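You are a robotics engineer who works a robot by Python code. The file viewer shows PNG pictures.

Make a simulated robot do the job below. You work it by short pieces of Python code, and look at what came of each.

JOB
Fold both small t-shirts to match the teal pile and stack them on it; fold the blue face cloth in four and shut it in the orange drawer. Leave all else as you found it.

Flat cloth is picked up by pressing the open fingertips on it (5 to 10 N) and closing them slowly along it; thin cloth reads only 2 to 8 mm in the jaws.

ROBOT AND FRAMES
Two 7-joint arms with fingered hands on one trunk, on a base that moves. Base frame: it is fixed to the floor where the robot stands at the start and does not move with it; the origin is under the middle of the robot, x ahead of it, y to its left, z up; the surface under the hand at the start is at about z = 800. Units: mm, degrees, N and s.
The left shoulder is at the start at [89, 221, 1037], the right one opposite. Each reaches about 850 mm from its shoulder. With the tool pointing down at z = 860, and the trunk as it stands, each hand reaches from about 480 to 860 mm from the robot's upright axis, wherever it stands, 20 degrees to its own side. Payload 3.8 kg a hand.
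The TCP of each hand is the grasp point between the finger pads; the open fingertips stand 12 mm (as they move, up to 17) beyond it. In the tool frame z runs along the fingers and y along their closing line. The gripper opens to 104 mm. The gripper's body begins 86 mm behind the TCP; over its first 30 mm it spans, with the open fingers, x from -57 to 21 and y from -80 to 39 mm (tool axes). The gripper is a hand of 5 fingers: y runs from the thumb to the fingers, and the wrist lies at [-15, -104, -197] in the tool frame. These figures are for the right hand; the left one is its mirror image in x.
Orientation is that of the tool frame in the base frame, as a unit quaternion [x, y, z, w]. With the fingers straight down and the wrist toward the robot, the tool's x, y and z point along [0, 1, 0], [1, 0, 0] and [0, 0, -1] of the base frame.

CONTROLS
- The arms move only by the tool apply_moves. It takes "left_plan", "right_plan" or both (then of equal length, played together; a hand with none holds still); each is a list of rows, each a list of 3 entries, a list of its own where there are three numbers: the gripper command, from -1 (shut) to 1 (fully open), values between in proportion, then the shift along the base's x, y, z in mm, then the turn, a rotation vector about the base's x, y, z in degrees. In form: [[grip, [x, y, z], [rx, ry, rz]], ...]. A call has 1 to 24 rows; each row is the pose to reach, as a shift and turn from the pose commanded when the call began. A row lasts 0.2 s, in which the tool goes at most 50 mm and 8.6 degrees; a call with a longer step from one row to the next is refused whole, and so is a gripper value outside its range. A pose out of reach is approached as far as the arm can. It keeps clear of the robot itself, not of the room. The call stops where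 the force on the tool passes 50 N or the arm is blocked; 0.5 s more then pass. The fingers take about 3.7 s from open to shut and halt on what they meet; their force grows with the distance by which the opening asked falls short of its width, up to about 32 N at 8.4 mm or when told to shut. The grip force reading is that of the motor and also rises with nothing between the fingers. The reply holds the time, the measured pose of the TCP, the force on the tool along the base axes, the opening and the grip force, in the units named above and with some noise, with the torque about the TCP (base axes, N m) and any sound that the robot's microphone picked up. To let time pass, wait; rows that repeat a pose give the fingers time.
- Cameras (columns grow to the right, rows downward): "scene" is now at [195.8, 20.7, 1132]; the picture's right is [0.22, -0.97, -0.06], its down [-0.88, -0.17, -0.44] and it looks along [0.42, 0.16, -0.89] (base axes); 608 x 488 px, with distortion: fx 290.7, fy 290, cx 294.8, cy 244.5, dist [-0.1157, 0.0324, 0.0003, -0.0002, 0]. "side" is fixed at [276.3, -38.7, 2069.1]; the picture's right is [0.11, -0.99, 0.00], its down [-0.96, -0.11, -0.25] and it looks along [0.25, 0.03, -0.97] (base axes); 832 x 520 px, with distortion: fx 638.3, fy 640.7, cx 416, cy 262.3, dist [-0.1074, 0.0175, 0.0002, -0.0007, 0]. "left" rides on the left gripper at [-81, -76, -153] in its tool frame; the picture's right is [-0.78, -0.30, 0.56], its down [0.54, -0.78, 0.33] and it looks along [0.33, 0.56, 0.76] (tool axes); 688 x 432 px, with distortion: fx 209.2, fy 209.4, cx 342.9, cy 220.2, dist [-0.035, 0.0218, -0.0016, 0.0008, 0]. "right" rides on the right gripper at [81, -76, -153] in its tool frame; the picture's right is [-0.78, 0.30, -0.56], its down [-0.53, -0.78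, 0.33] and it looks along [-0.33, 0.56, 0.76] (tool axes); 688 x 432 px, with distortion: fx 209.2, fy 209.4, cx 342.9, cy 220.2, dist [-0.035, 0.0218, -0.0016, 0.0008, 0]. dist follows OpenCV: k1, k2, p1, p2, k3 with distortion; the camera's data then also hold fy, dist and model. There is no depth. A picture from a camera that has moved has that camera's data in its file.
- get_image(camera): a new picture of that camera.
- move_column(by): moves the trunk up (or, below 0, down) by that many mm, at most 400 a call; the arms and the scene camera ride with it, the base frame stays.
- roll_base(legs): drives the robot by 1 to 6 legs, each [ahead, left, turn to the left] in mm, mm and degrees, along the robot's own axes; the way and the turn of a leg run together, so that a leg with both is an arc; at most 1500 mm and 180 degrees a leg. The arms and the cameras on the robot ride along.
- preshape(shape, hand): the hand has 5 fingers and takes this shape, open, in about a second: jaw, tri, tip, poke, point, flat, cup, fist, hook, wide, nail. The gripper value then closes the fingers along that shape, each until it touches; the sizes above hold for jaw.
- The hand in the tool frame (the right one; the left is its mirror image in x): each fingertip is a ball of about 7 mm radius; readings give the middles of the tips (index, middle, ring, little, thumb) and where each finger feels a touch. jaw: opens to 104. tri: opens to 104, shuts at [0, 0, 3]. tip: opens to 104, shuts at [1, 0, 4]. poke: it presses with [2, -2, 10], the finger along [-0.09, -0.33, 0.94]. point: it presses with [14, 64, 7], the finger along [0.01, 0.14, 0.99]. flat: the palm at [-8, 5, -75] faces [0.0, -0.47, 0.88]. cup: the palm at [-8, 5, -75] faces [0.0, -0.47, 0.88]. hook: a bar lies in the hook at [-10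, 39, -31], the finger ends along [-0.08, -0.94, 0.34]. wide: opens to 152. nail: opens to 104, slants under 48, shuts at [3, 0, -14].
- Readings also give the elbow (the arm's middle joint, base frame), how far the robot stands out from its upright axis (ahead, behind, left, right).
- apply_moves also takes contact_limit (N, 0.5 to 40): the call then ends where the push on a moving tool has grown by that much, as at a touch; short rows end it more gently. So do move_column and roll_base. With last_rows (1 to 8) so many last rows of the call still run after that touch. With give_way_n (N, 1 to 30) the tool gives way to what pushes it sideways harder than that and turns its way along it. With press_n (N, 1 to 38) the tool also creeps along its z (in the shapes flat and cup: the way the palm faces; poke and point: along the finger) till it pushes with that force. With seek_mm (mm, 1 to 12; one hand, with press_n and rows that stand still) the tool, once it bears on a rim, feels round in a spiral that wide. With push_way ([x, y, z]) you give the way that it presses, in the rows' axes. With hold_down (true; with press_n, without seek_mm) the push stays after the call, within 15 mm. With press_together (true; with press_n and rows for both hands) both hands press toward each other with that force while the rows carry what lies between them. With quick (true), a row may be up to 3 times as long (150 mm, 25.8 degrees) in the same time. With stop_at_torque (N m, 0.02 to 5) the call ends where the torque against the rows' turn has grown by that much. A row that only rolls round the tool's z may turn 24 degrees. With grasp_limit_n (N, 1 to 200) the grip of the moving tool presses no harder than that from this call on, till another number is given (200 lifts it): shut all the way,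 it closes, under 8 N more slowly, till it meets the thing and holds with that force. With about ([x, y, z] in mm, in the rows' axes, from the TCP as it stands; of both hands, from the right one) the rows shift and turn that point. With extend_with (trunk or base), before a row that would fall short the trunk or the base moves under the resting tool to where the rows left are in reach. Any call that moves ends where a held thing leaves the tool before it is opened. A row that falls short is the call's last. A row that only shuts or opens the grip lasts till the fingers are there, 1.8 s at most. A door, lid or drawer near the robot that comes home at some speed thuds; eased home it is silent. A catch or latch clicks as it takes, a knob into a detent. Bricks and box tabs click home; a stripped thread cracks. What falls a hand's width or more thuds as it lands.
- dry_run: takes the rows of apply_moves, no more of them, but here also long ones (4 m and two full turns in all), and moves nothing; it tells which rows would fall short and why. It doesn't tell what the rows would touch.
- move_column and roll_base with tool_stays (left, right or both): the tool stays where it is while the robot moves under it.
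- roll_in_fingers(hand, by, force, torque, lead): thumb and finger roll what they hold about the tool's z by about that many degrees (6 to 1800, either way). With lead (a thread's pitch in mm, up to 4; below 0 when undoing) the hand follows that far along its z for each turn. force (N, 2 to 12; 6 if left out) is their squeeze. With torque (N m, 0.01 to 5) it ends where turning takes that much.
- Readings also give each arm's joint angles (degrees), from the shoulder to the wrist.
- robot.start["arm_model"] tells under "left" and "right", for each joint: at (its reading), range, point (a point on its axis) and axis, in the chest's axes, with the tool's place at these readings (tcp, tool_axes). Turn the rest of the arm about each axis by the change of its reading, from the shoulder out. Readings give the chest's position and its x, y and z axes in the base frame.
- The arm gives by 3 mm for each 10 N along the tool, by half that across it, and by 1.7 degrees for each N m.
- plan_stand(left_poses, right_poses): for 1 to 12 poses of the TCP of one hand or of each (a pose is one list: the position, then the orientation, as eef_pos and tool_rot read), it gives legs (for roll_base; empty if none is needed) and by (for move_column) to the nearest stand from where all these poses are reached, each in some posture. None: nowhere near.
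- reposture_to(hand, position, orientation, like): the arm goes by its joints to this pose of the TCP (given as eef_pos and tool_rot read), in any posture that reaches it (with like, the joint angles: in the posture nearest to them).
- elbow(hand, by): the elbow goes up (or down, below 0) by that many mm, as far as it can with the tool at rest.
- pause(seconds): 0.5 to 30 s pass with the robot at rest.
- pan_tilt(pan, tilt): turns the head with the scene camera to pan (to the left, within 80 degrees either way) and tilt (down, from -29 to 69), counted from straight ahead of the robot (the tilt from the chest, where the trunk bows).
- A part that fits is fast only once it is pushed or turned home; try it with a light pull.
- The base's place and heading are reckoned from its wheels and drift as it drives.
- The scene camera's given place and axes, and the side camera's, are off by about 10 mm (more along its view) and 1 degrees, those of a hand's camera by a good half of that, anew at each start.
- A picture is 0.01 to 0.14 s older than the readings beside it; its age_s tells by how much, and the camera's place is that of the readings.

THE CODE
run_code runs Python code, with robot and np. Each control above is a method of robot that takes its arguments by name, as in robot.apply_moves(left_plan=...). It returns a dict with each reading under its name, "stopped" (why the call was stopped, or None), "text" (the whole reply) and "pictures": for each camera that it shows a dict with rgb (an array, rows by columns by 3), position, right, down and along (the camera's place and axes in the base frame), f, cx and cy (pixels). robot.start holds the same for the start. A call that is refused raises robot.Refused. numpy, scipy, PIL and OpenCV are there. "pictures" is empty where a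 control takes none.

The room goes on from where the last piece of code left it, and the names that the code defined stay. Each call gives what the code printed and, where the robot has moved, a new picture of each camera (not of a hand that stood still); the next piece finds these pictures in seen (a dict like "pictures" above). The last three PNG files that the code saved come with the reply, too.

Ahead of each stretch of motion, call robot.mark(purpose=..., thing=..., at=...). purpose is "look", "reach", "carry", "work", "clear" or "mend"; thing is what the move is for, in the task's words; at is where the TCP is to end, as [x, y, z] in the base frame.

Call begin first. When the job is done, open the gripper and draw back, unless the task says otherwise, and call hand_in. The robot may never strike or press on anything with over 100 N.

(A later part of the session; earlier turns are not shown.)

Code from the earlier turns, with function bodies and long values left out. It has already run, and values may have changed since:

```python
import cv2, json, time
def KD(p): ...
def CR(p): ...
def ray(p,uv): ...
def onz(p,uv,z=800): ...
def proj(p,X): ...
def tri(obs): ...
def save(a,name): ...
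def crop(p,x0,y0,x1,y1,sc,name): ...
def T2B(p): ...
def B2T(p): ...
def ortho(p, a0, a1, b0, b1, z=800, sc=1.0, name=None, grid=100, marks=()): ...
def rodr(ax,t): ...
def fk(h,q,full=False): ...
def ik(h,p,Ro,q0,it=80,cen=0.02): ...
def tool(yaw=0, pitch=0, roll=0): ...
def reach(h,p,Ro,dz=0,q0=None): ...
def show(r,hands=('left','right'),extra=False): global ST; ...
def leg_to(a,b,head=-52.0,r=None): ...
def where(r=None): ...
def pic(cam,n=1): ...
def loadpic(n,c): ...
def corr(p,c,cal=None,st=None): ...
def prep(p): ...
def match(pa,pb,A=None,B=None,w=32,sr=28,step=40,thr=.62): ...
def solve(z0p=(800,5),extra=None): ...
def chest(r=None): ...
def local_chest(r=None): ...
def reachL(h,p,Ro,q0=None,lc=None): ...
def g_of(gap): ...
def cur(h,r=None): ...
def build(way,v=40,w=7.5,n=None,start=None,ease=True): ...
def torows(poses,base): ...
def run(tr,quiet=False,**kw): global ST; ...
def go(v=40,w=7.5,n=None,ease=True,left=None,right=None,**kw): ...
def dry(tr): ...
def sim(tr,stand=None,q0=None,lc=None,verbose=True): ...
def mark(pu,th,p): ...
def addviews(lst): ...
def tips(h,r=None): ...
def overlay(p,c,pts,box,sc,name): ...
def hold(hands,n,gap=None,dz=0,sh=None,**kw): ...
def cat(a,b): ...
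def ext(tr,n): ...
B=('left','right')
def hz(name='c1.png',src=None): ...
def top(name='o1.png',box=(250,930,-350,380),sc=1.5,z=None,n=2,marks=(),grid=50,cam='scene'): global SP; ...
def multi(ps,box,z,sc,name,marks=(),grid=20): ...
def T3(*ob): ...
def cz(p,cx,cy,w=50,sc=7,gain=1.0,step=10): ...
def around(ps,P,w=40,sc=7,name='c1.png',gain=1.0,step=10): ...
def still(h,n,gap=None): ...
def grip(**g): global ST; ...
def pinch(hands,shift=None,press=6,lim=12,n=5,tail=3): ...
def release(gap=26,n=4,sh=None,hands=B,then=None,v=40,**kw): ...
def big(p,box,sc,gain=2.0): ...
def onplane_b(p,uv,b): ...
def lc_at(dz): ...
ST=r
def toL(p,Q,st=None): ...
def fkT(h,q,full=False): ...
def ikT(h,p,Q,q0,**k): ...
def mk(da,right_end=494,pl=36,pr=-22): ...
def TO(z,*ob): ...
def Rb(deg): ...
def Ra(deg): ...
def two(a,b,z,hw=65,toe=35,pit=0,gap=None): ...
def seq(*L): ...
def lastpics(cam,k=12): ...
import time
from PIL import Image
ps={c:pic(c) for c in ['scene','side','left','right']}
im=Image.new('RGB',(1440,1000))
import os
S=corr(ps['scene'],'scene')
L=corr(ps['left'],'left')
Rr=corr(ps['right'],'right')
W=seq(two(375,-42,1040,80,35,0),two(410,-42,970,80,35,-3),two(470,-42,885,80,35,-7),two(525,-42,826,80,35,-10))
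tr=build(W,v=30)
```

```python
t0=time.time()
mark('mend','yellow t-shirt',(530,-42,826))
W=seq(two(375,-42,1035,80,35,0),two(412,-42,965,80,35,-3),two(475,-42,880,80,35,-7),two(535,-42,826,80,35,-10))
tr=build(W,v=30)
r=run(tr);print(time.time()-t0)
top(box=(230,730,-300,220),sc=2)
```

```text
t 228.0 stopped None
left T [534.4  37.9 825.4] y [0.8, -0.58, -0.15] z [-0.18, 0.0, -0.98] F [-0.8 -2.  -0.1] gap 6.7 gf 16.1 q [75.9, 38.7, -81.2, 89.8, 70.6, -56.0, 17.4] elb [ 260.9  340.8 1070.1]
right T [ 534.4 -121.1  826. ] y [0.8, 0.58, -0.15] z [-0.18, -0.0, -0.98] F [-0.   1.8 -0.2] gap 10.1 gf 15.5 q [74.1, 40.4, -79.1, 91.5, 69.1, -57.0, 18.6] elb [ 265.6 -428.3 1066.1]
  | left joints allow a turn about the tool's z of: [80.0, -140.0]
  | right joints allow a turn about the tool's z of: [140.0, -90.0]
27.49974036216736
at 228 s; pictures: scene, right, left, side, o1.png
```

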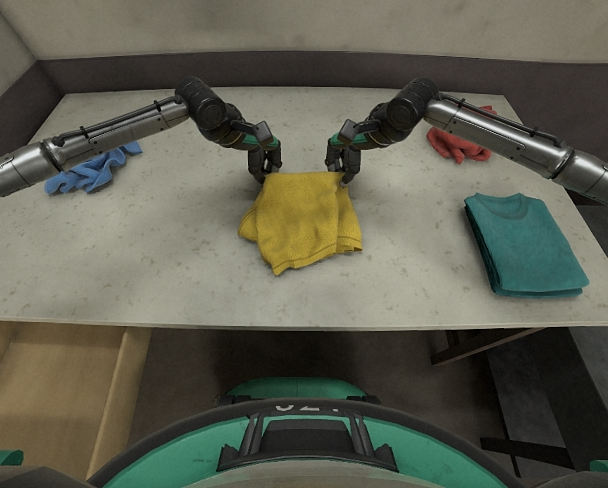

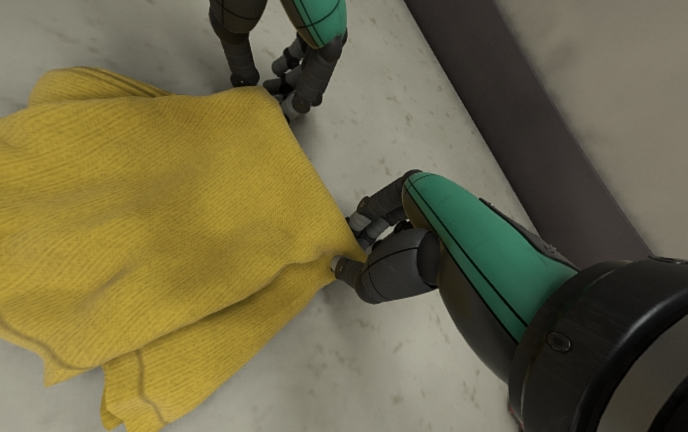

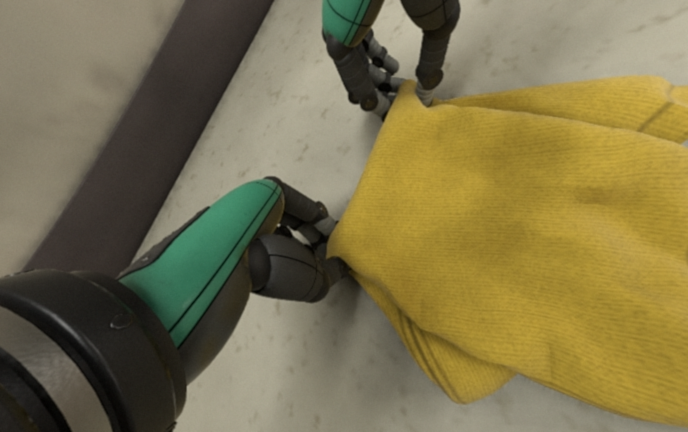

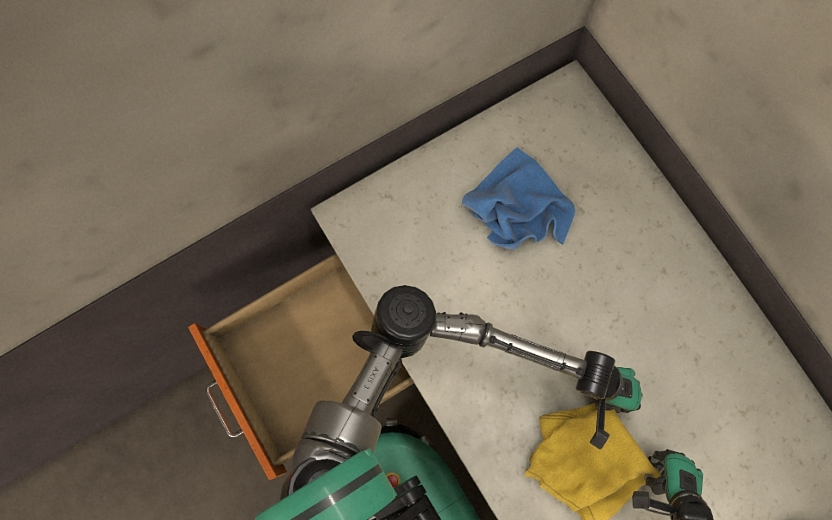

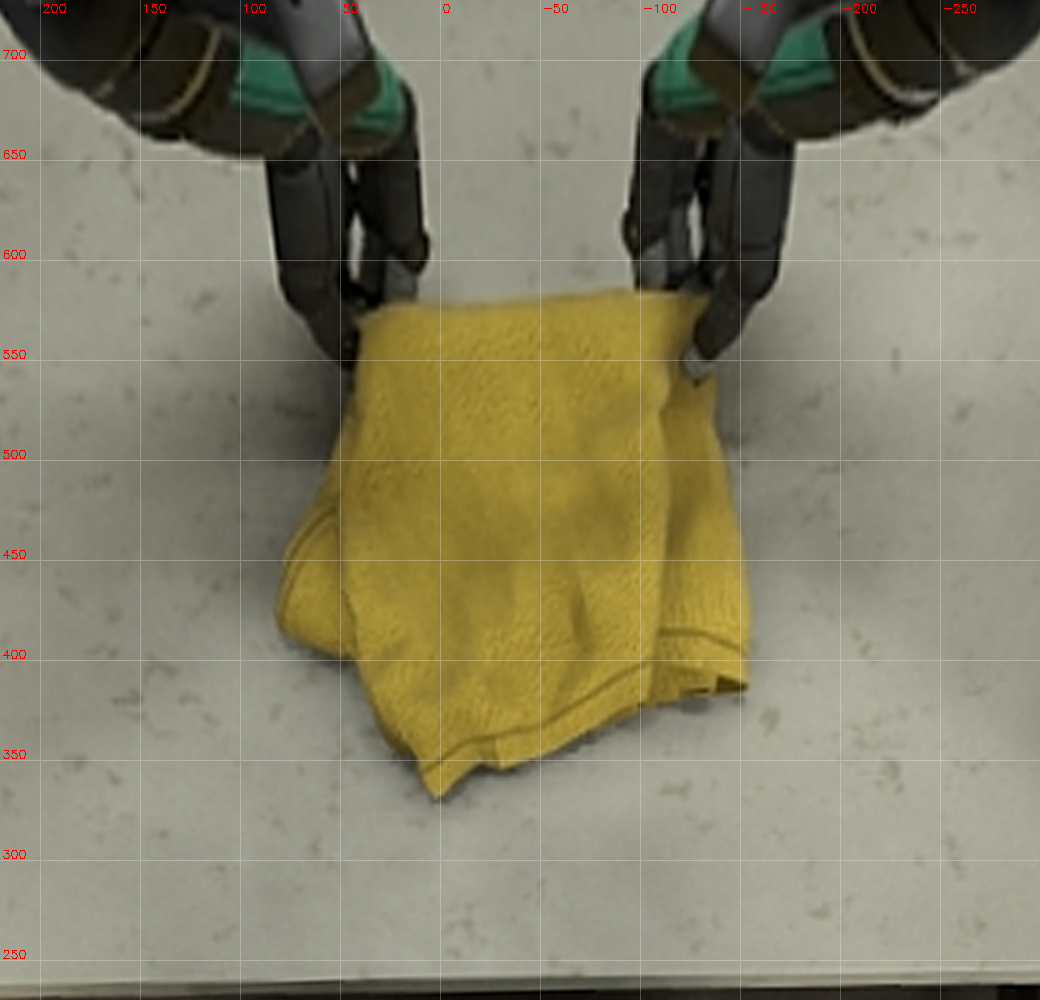

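```python
t0=time.time()
PL=[380,2,828];PR=[420,-130,828]
mark('mend','yellow t-shirt',PL)
then=dict(left=[([535,45,868],tool(-35,0),32),([430,15,868],tool(-37),32),(PL,tool(-38),32)],
          right=[([535,-128,868],tool(35,0),32),([460,-130,868],tool(35),32),(PR,tool(33),32)])
r=release(gap=32,n=4,then=then,v=35);print(time.time()-t0)
top(box=(230,730,-300,220),sc=2)
print(tips('left'),tips('right'))
```

```text
t 232.2 stopped None
left T [380.    2.2 828.6] y [0.79, -0.61, 0.0] z [0.0, -0.0, -1.0] F [-0.7 -0.2  0.1] gap 31.4 gf 0.0 q [67.0, 51.8, -85.4, 129.7, 36.8, -59.4, 47.2] elb [ 206.4  390.7 1055.9]
right T [ 420.5 -130.3  827.9] y [0.84, 0.54, 0.01] z [0.01, 0.0, -1.0] F [0.5 0.2 0.1] gap 30.8 gf 0.1 q [65.5, 58.0, -81.4, 126.4, 39.7, -56.1, 45.3] elb [ 197.7 -494.3 1066. ]
  | left joints allow a turn about the tool's z of: [210.0, -120.0]
  | right joints allow a turn about the tool's z of: [120.0, -210.0]
26.636939764022827
[[394.9 -16.2 825. ]
 [405.2  -3.4 824. ]
 [415.7  10.  829.3]
 [427.   18.8 840.6]
 [361.6  17.4 825.6]] [[ 436.5 -113.2  823.6]
 [ 445.9 -127.   824.6]
 [ 455.1 -140.9  828.2]
 [ 464.7 -153.5  840.3]
 [ 401.  -143.9  824.2]]
at 232 s; pictures: scene, right, left, side, o1.png
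```

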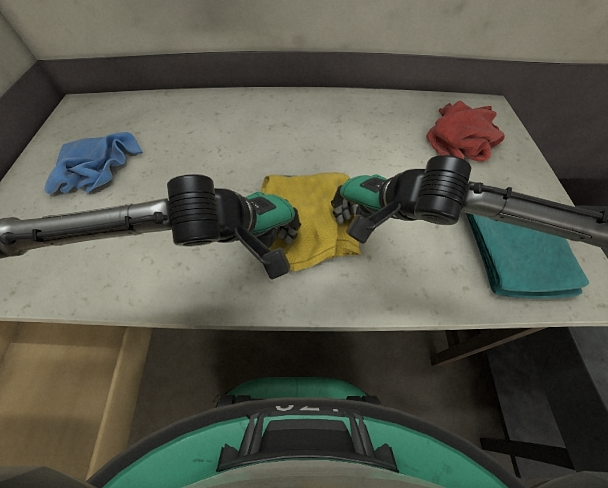

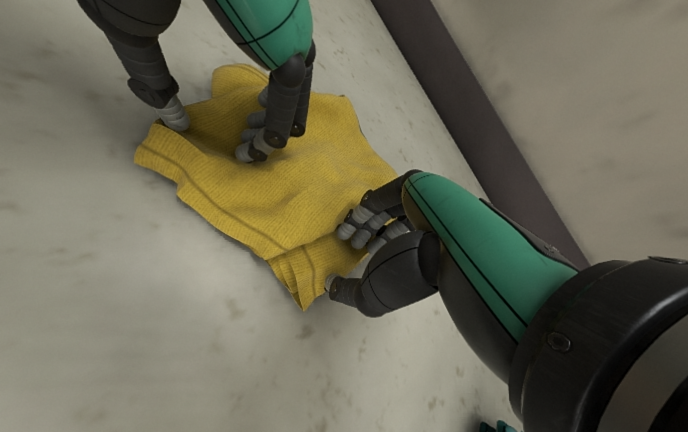

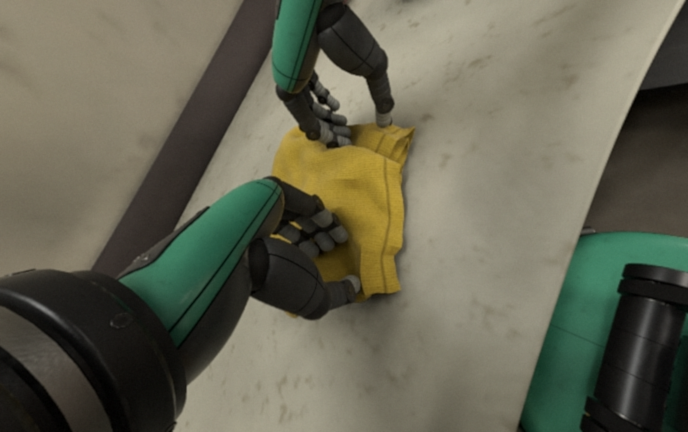

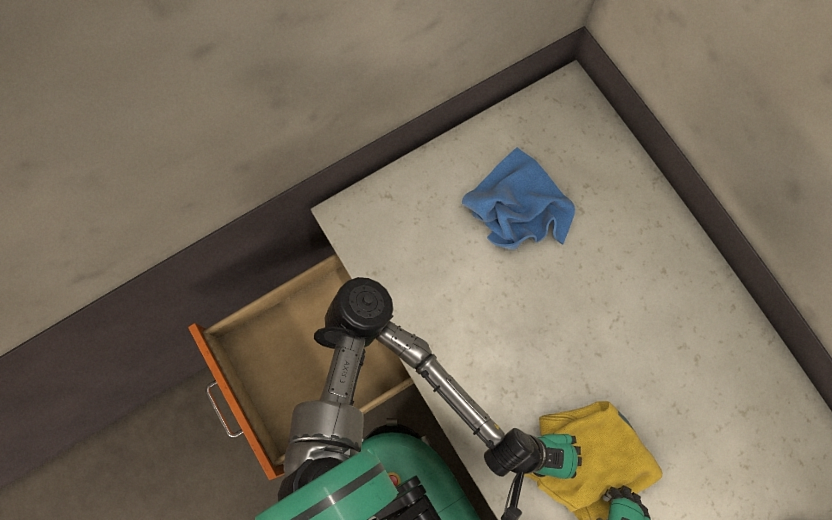

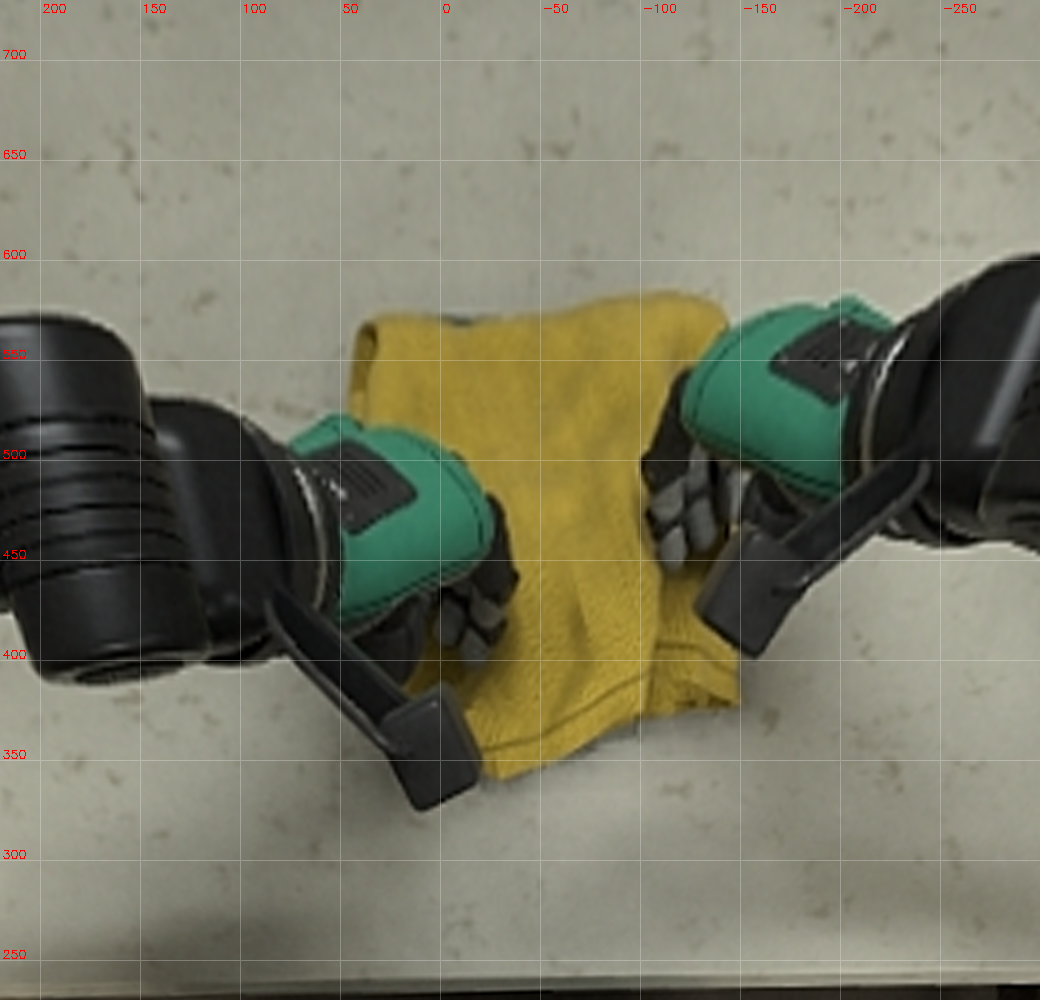

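```python
t0=time.time()
r=go(left=[([372,-1,824],)],right=[([411,-125,822],)],n=2,ease=False)
r=pinch(B,shift={'left':6,'right':6},press=5,lim=14);print(time.time()-t0)
hz()
```

```text
t 233.1 stopped None
left T [372.2  -1.1 824.5] y [0.79, -0.61, 0.0] z [0.0, -0.0, -1.0] F [-0.9 -0.2  0.1] gap 31.4 gf 0.0 q [66.0, 51.4, -85.8, 130.5, 34.9, -60.0, 48.4] elb [ 205.7  389.9 1052. ]
right T [ 411.3 -125.   822. ] y [0.84, 0.54, 0.01] z [0.01, 0.0, -1.0] F [ 0.7 -0.1  0.7] gap 30.8 gf 0.1 q [64.2, 57.5, -81.8, 127.3, 37.3, -56.7, 47.0] elb [ 197.4 -493.  1061. ]
  | left joints allow a turn about the tool's z of: [220.0, -120.0]
  | right joints allow a turn about the tool's z of: [120.0, -210.0]
pressed [('left', array([372.7,  -1.1, 816. ]), 3.1), ('right', array([ 411.6, -124.7,  818.4]), 3.7)]
t 236.5 stopped None
left T [376.9  -5.2 813.4] y [0.79, -0.61, 0.01] z [0.01, -0.0, -1.0] F [-0.7  0.1  5.8] gap 9.5 gf 13.7 q [64.9, 50.0, -86.2, 128.2, 33.4, -58.8, 48.3] elb [ 207.6  384.6 1045.8]
right T [ 416.  -121.7  816.8] y [0.84, 0.54, 0.01] z [0.01, 0.01, -1.0] F [ 0.7 -0.8  5.3] gap 14.0 gf 14.3 q [63.7, 56.3, -81.9, 125.7, 36.6, -56.1, 46.9] elb [ 200.4 -489.  1056.9]
  | left_mean force: [-0.66, 0.23, 4.83]
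  | right_mean force: [-0.37, -0.42, 4.94]
  | left joints allow a turn about the tool's z of: [210.0, -70.0]
  | right joints allow a turn about the tool's z of: [120.0, -210.0]
41.82764220237732
at 236 s; pictures: scene, right, left, side, c1.png
```

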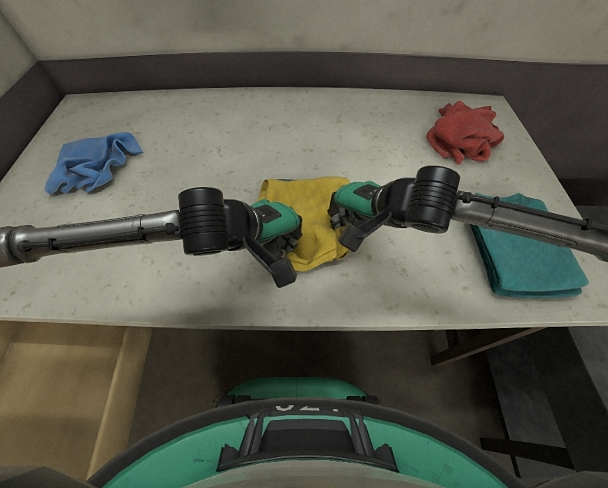

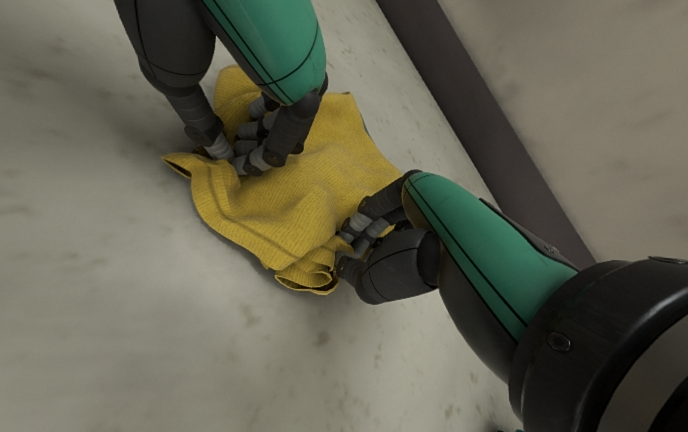

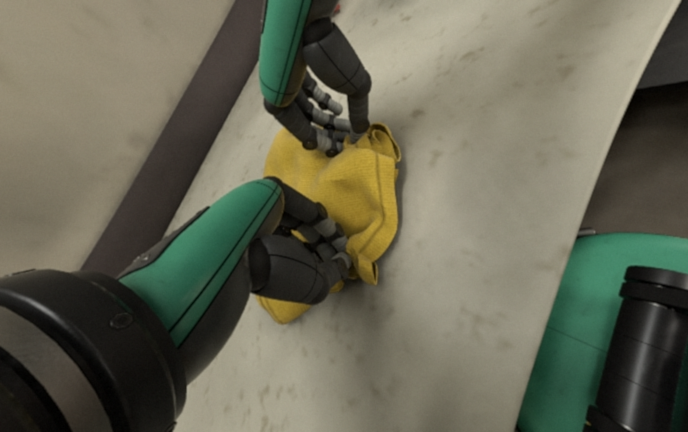

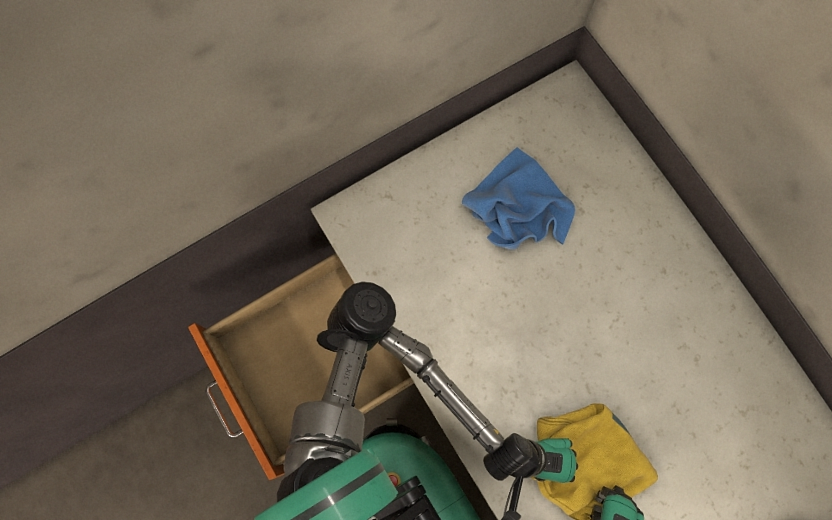

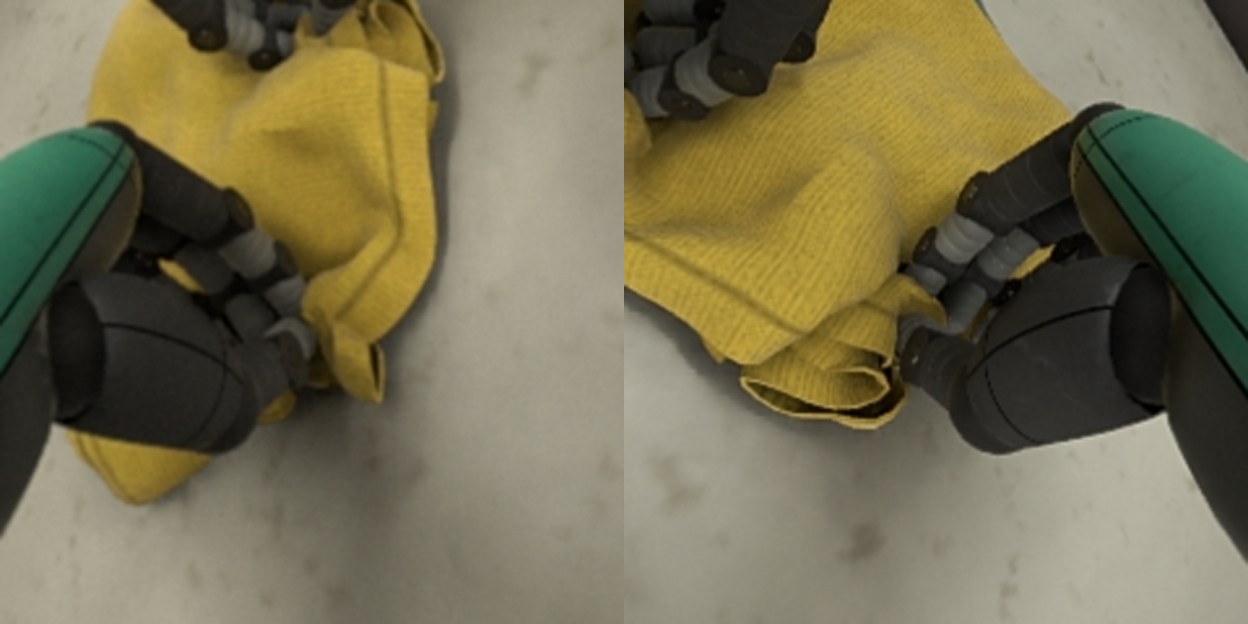

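```python
t0=time.time()
mark('mend','yellow t-shirt',(540,-45,1010))
W=dict(left=[([400,3,880],tool(-37)),([470,15,970],tool(-35)),([550,22,1010],tool(-35))],
       right=[([430,-122,880],tool(34)),([485,-122,965],tool(35)),([555,-120,1005],tool(35))])
tr=build(W,v=35);d=dry(tr)
if 'every row' in d['text']: r=run(tr)
print(time.time()-t0)
p=pic('scene',2);save(cv2.resize(p['rgb'][40:330,160:450],None,fx=3.5,fy=3.5,interpolation=cv2.INTER_CUBIC),'c1.png')
```

```text
every row is in reach
left fingertips at the last pose, as now bent (base frame): [[352.0, -430.0, 1004.0], [368.0, -428.0, 1005.0], [384.0, -426.0, 1007.0], [401.0, -427.0, 1019.0], [356.0, -417.0, 1007.0]]
right fingertips at the last pose, as now bent (base frame): [[261.0, -509.0, 999.0], [256.0, -525.0, 1000.0], [248.0, -540.0, 1002.0], [245.0, -556.0, 1014.0], [244.0, -509.0, 1003.0]]
t 239.0 stopped None
left T [ 550.6   22.4 1007.8] y [0.82, -0.57, -0.0] z [-0.0, -0.0, -1.0] F [-1.1 -0.6 -0.2] gap 1.4 gf 13.6 q [87.4, 39.0, -69.7, 98.3, 70.8, -70.2, 22.0] elb [ 273.5  343.6 1123.9]
right T [ 555.4 -119.9 1002.5] y [0.82, 0.57, -0.01] z [-0.01, -0.0, -1.0] F [ 0.   0.4 -0.4] gap 8.7 gf 14.3 q [86.0, 41.9, -68.5, 98.9, 71.0, -70.5, 20.8] elb [ 275.1 -435.7 1121. ]
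  | left joints allow a turn about the tool's z of: [100.0, -150.0]
  | right joints allow a turn about the tool's z of: [160.0, -110.0]
18.621053218841553
at 240 s; pictures: scene, right, left, side, c1.png
```

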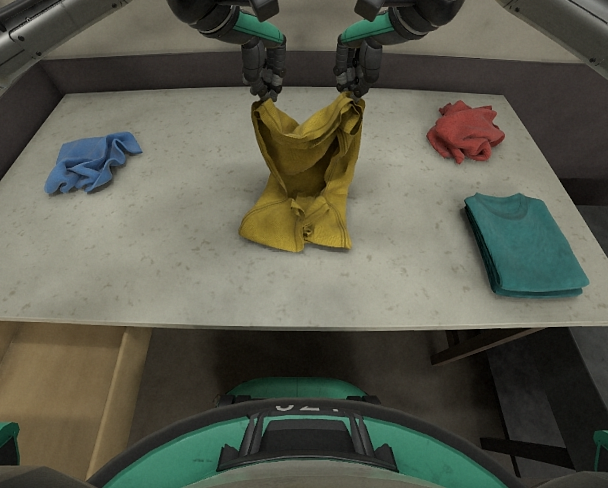

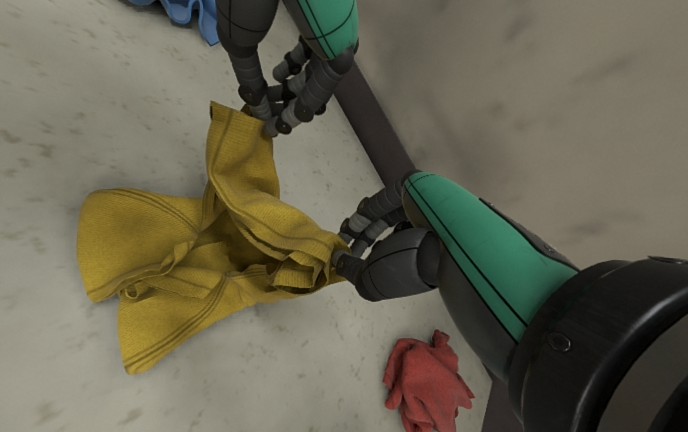

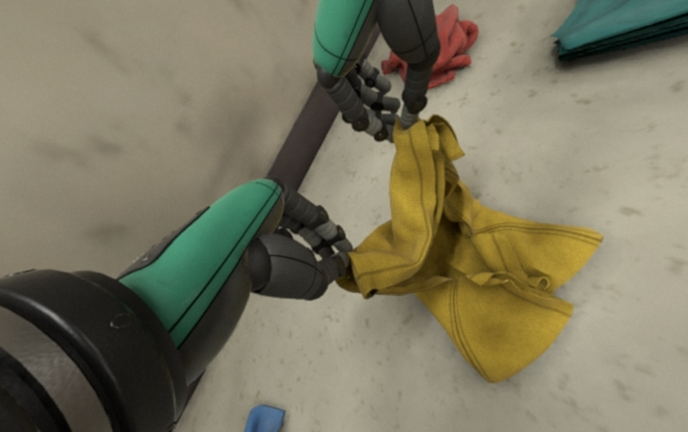

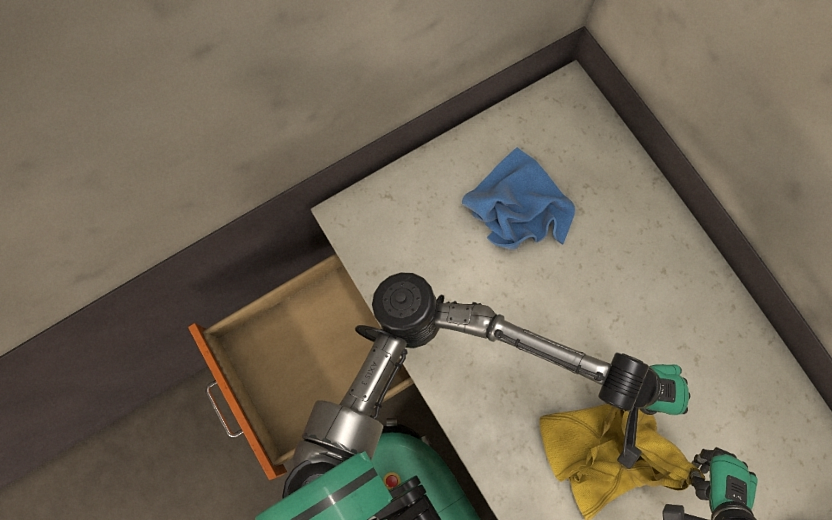

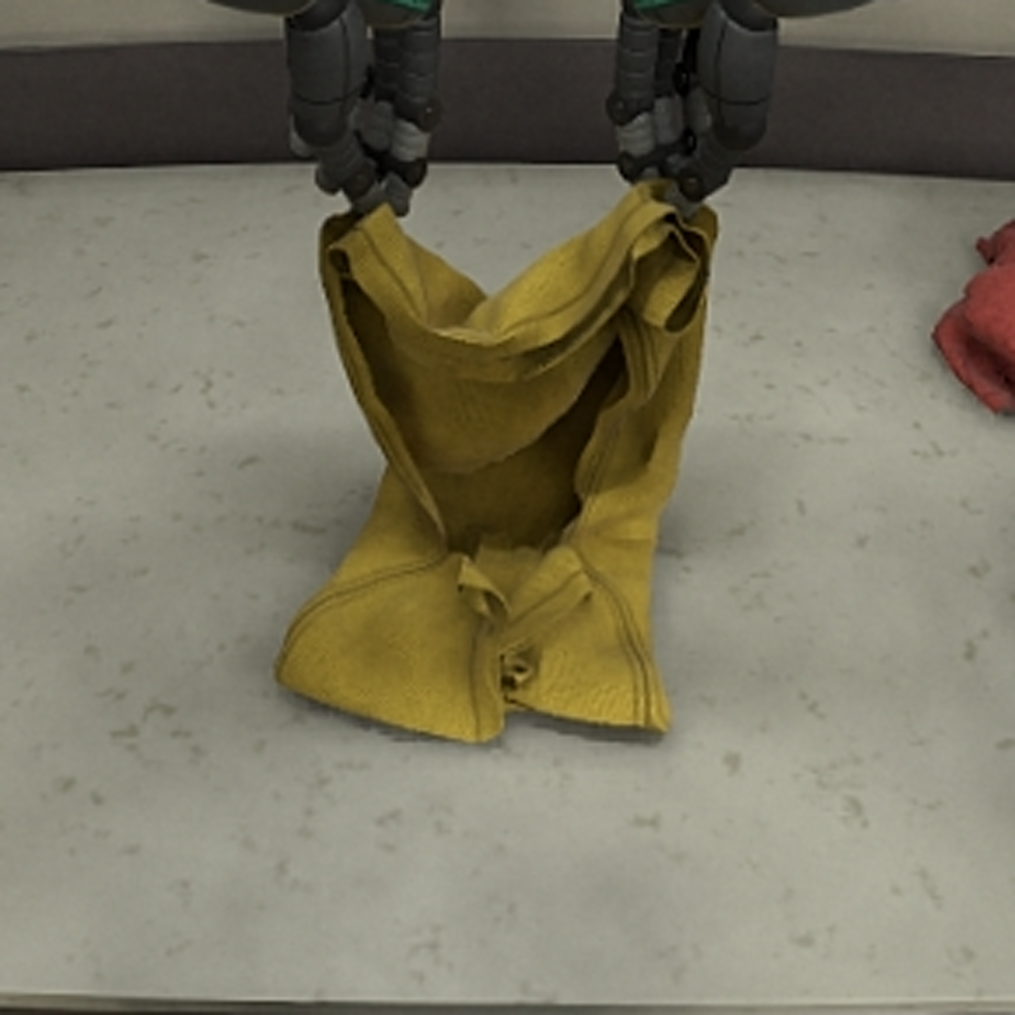

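```python
W=seq(two(520,-48,1100,80,35,0),two(450,-48,1200,88,35,5),two(390,-48,1262,90,35,10))
tr=build(W,v=35);d=dry(tr);q=sim(tr)
W2=seq(two(385,-48,1215,90,35,10),two(450,-48,1110,90,35,5),two(600,-48,930,90,35,0),two(715,-48,835,90,35,0))
tr2=build(W2,v=35,start={h:tr[h][-1][:2] for h in B});sim(tr2,q0=q)
```

```text
every row is in reach
left fingertips at the last pose, as now bent (base frame): [[268.0, -291.0, 1258.0], [284.0, -286.0, 1261.0], [300.0, -281.0, 1265.0], [315.0, -281.0, 1278.0], [274.0, -280.0, 1262.0]]
right fingertips at the last pose, as now bent (base frame): [[145.0, -390.0, 1259.0], [138.0, -406.0, 1261.0], [129.0, -419.0, 1265.0], [126.0, -434.0, 1279.0], [128.0, -389.0, 1261.0]]
left bad [] of 11 elbow min 1130 margin 27 q [125.  49. -65. 115.  96. -88.  35.]
right bad [] of 11 elbow min 1127 margin 27 q [125.  52. -65. 117.  97. -88.  35.]
left bad [] of 19 elbow min 1069 margin 18 q [ 81.   3. -60.  20.  74. -50. -28.]
right bad [] of 19 elbow min 1066 margin 17 q [ 78.  10. -63.  30.  74. -50. -22.]
at 240 s; pictures: scene, side
```

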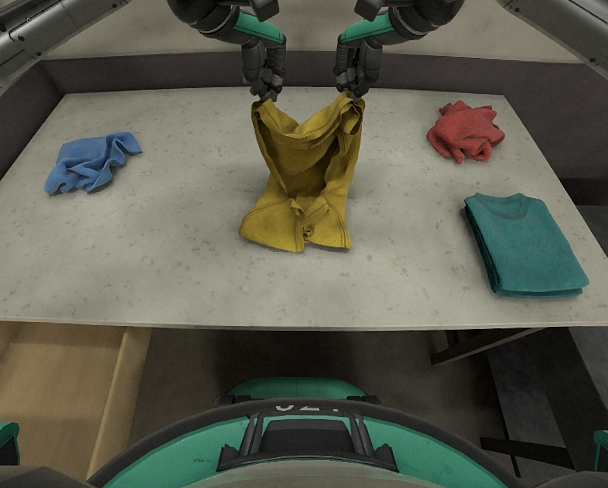

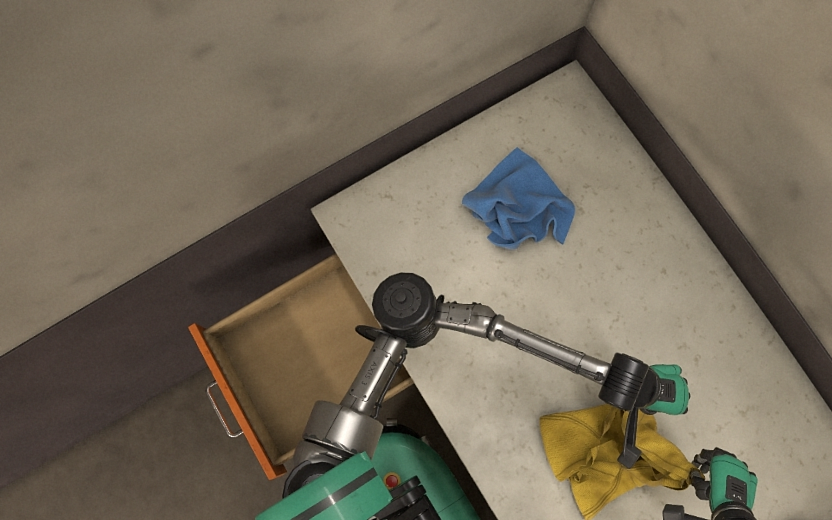

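```python
t0=time.time()
mark('mend','yellow t-shirt',(390,-48,1255))
W=seq(two(520,-48,1100,80,35,0),two(450,-48,1200,87,35,5),two(390,-48,1255,89,35,10))
r=run(build(W,v=32));print(time.time()-t0)
```

```text
t 243.0 stopped None
left T [ 389.7   41.1 1254.6] y [0.81, -0.57, 0.14] z [0.17, 0.0, -0.99] F [-1.  -0.5 -0.7] gap 1.4 gf 14.7 q [112.5, 44.6, -52.4, 116.4, 89.7, -95.6, 36.2] elb [ 241.9  369.5 1232.8]
right T [ 389.4 -136.6 1255.2] y [0.81, 0.57, 0.14] z [0.17, -0.0, -0.98] F [ 0.3  0.2 -0.6] gap 8.7 gf 14.2 q [111.7, 47.5, -50.7, 117.9, 90.3, -96.6, 36.1] elb [ 244.7 -461.4 1228.9]
  | left joints allow a turn about the tool's z of: [130.0, -140.0]
  | right joints allow a turn about the tool's z of: [130.0, -130.0]
19.477494716644287
at 243 s; pictures: scene, right, left, side
```

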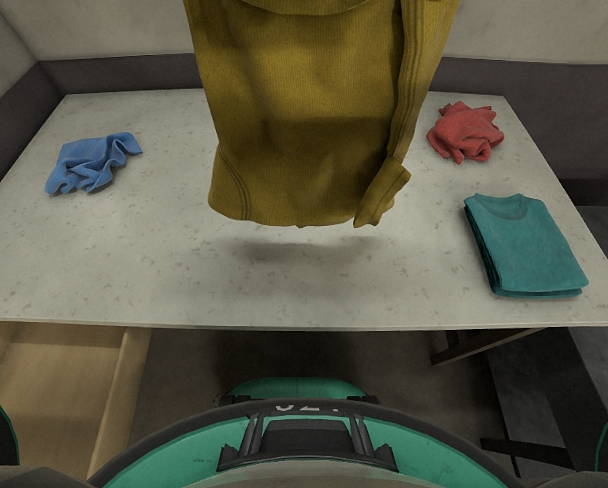

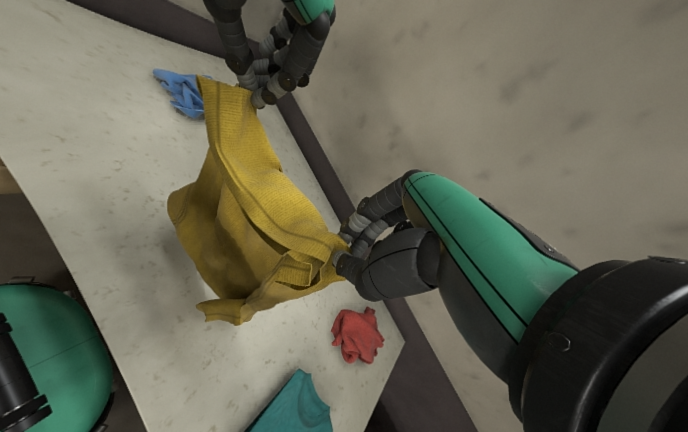

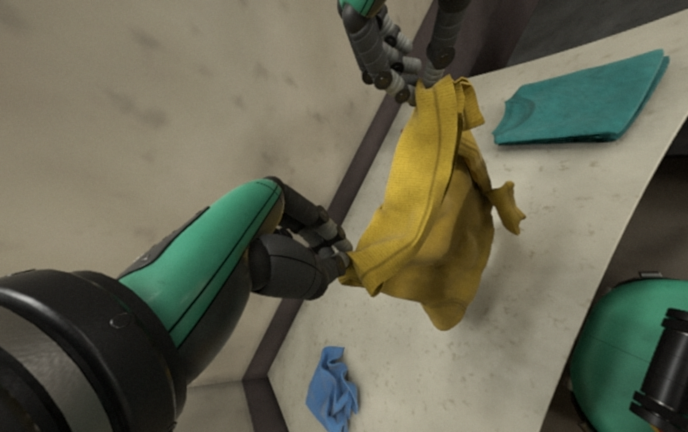

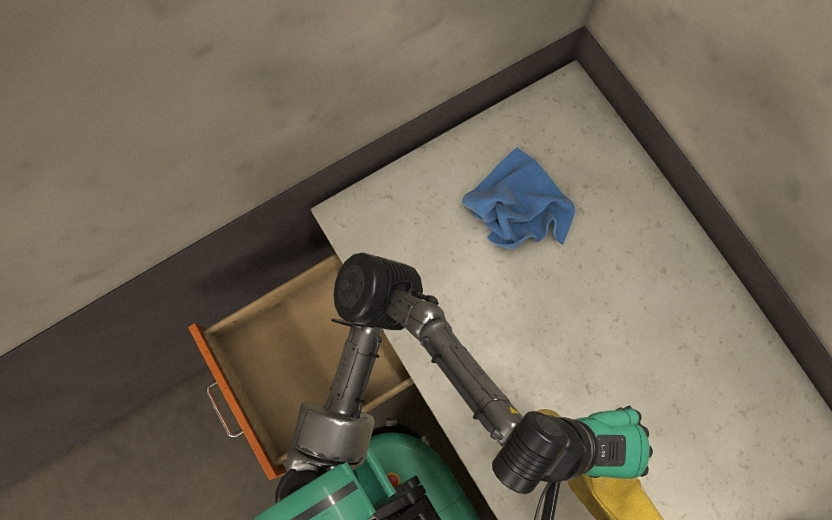

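```python
ps={c:corr(pic(c,2),c) for c in ['scene','left','right']}
S,L,Rr=ps['scene'],ps['left'],ps['right']
a=cv2.resize(S['rgb'][0:280,170:470],None,fx=3,fy=3,interpolation=cv2.INTER_CUBIC)
save(np.clip(a*1.4,0,255).astype(np.uint8),'c1.png')
b=np.hstack([cv2.resize(L['rgb'][60:350,320:540],None,fx=3.2,fy=3.2,interpolation=cv2.INTER_CUBIC),cv2.resize(Rr['rgb'][60:350,150:370],None,fx=3.2,fy=3.2,interpolation=cv2.INTER_CUBIC)])
save(np.clip(b*1.3,0,255).astype(np.uint8),'c2.png')
print(T3((S,(210,203)),(L,(447,329)),(Rr,(169,200))))
print(T3((S,(356,226)),(L,(519,232)),(Rr,(198,305))))
```

```text
(array([378.4,  87.7, 942.6]), [5.2, 1.2, 5.3])
(array([ 344.1, -115.6,  947.6]), [3.0, 4.4, 3.1])
at 248 s; pictures: c1.png, c2.png
```

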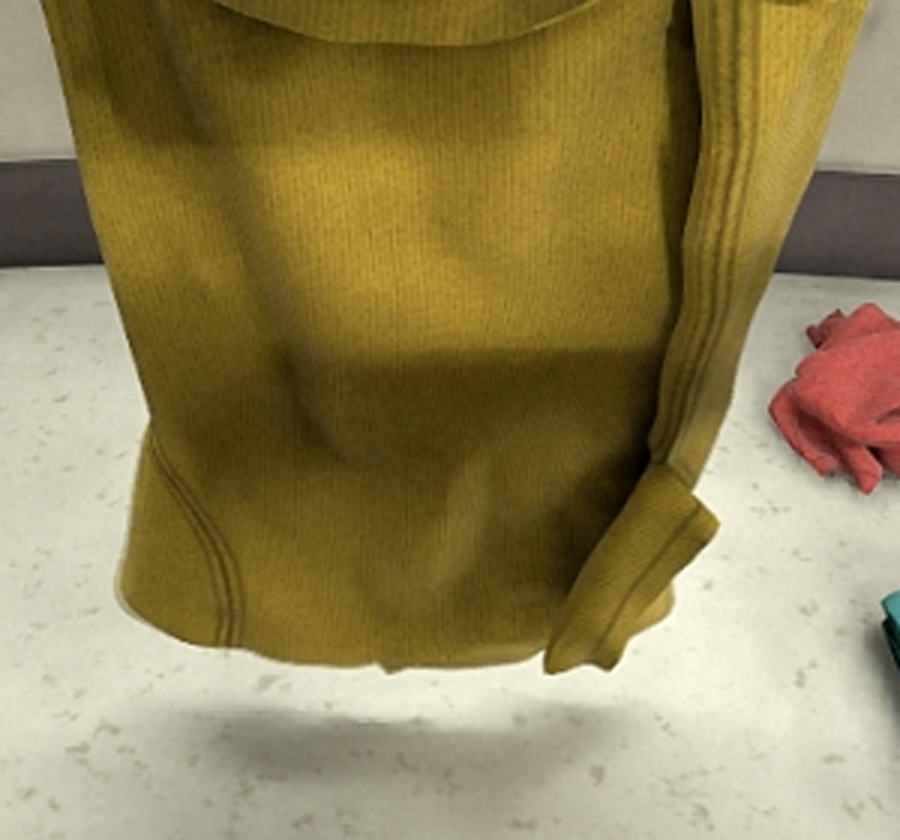

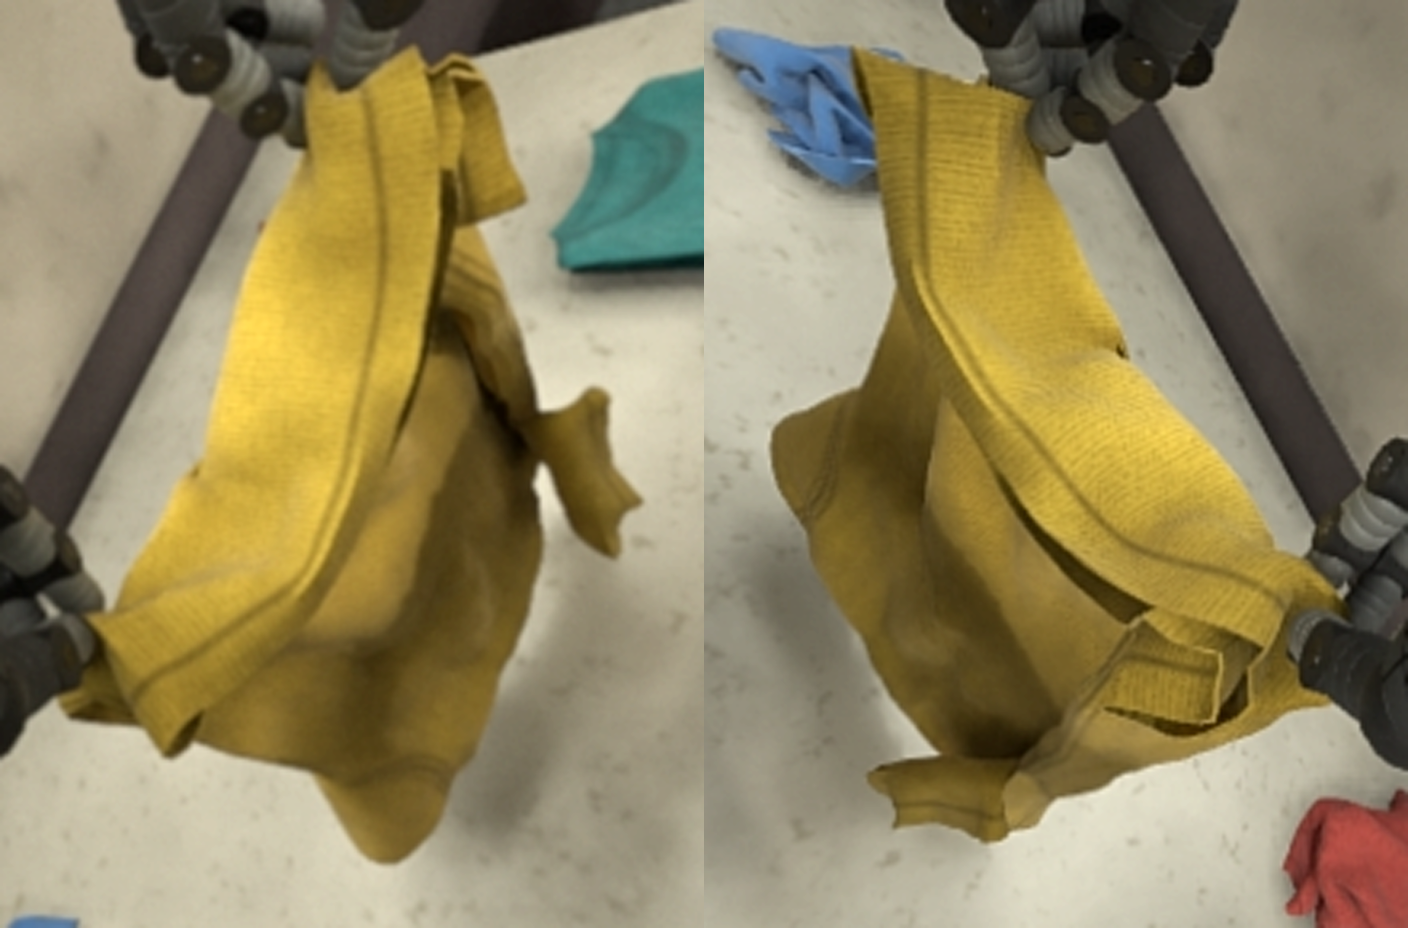

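```python
D=corr(pic('side',1),'side')
a=cv2.resize(D['rgb'][360:520,490:720],None,fx=5,fy=5,interpolation=cv2.INTER_CUBIC);save(a,'c1.png')
for P in [(378,88,942),(450,0,942),(500,0,942),(390,41,1254),(450,-48,950)]: print(P,proj(D,T2B(P)))
# profile
for uv in [(300,225),(330,222),(260,222),(245,216)]:
    print(uv,[B2T(onz(S,uv,z)).round() for z in (900,920,940)])
```

```text
(378, 88, 942) [533.1 420.4]
(450, 0, 942) [594.7 442. ]
(500, 0, 942) [617.9 426.5]
(390, 41, 1254) [604.4 445.3]
(450, -48, 950) [611.3 466.3]
(300, 225) [array([374., -38., 900.]), array([360., -38., 920.]), array([346., -38., 940.])]
(330, 222) [array([380., -85., 900.]), array([366., -82., 920.]), array([352., -80., 940.])]
(260, 222) [array([378.,  24., 900.]), array([364.,  21., 920.]), array([350.,  18., 940.])]
(245, 216) [array([389.,  49., 900.]), array([374.,  44., 920.]), array([360.,  40., 940.])]
at 248 s; pictures: c1.png
```

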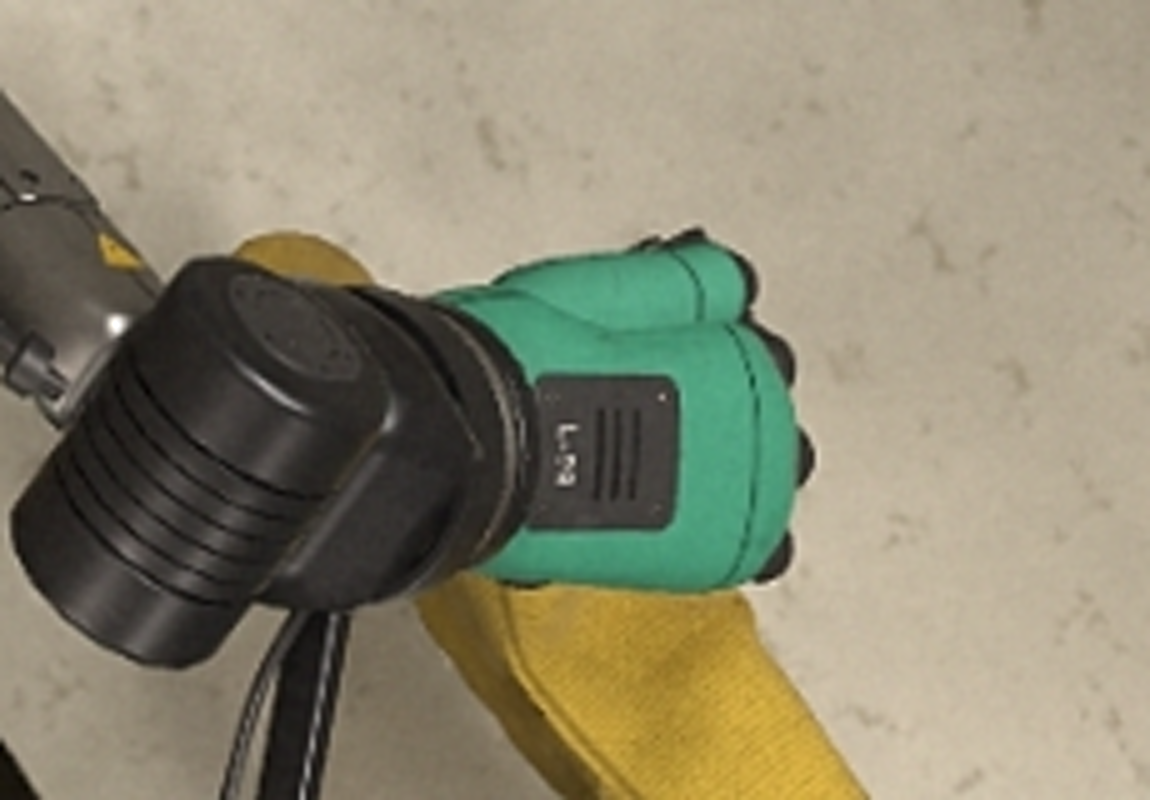

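```python
t0=time.time()
W=seq(two(520,-48,1232,90,35,15),two(615,-48,1175,90,35,22),two(600,-48,1110,90,35,22),two(480,-48,945,90,35,15),two(365,-48,838,90,35,10))
tr=build(W,v=36);d=dry(tr);q=sim(tr);print(len(tr['left']))
if 'every row' in d['text']:
    mark('mend','yellow t-shirt',(365,-48,838));r=run(tr)
    print(time.time()-t0)
    top(box=(280,780,-300,220),sc=2,n=1)
```

```text
every row is in reach
left fingertips at the last pose, as now bent (base frame): [[253.0, -272.0, 835.0], [269.0, -266.0, 838.0], [285.0, -262.0, 841.0], [300.0, -262.0, 855.0], [259.0, -261.0, 838.0]]
right fingertips at the last pose, as now bent (base frame): [[130.0, -371.0, 834.0], [123.0, -387.0, 837.0], [114.0, -400.0, 841.0], [110.0, -415.0, 855.0], [113.0, -370.0, 836.0]]
left bad [] of 22 elbow min 1034 margin 4 q [ 46.  61. -70. 140.  19. -60.  46.]
right bad [] of 22 elbow min 1046 margin 2 q [ 44.  65. -69. 142.  19. -58.  48.]
22
t 253.2 stopped None
left T [365.1  41.9 838.4] y [0.8, -0.58, 0.15] z [0.18, 0.0, -0.98] F [-1.  -0.1 -0.3] gap 1.4 gf 13.9 q [59.1, 62.9, -83.7, 140.3, 18.5, -57.8, 52.7] elb [ 156.4  426.  1061.1]
right T [ 365.6 -138.4  837.6] y [0.81, 0.57, 0.14] z [0.18, -0.0, -0.98] F [-0.2  0.4 -0.1] gap 8.1 gf 13.5 q [55.8, 66.5, -80.9, 141.6, 18.0, -57.1, 52.8] elb [ 152.7 -519.3 1065. ]
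  | left joints allow a turn about the tool's z of: [240.0, -60.0]
  | right joints allow a turn about the tool's z of: [60.0, -240.0]
30.072843313217163
at 253 s; pictures: scene, right, left, side, o1.png
```

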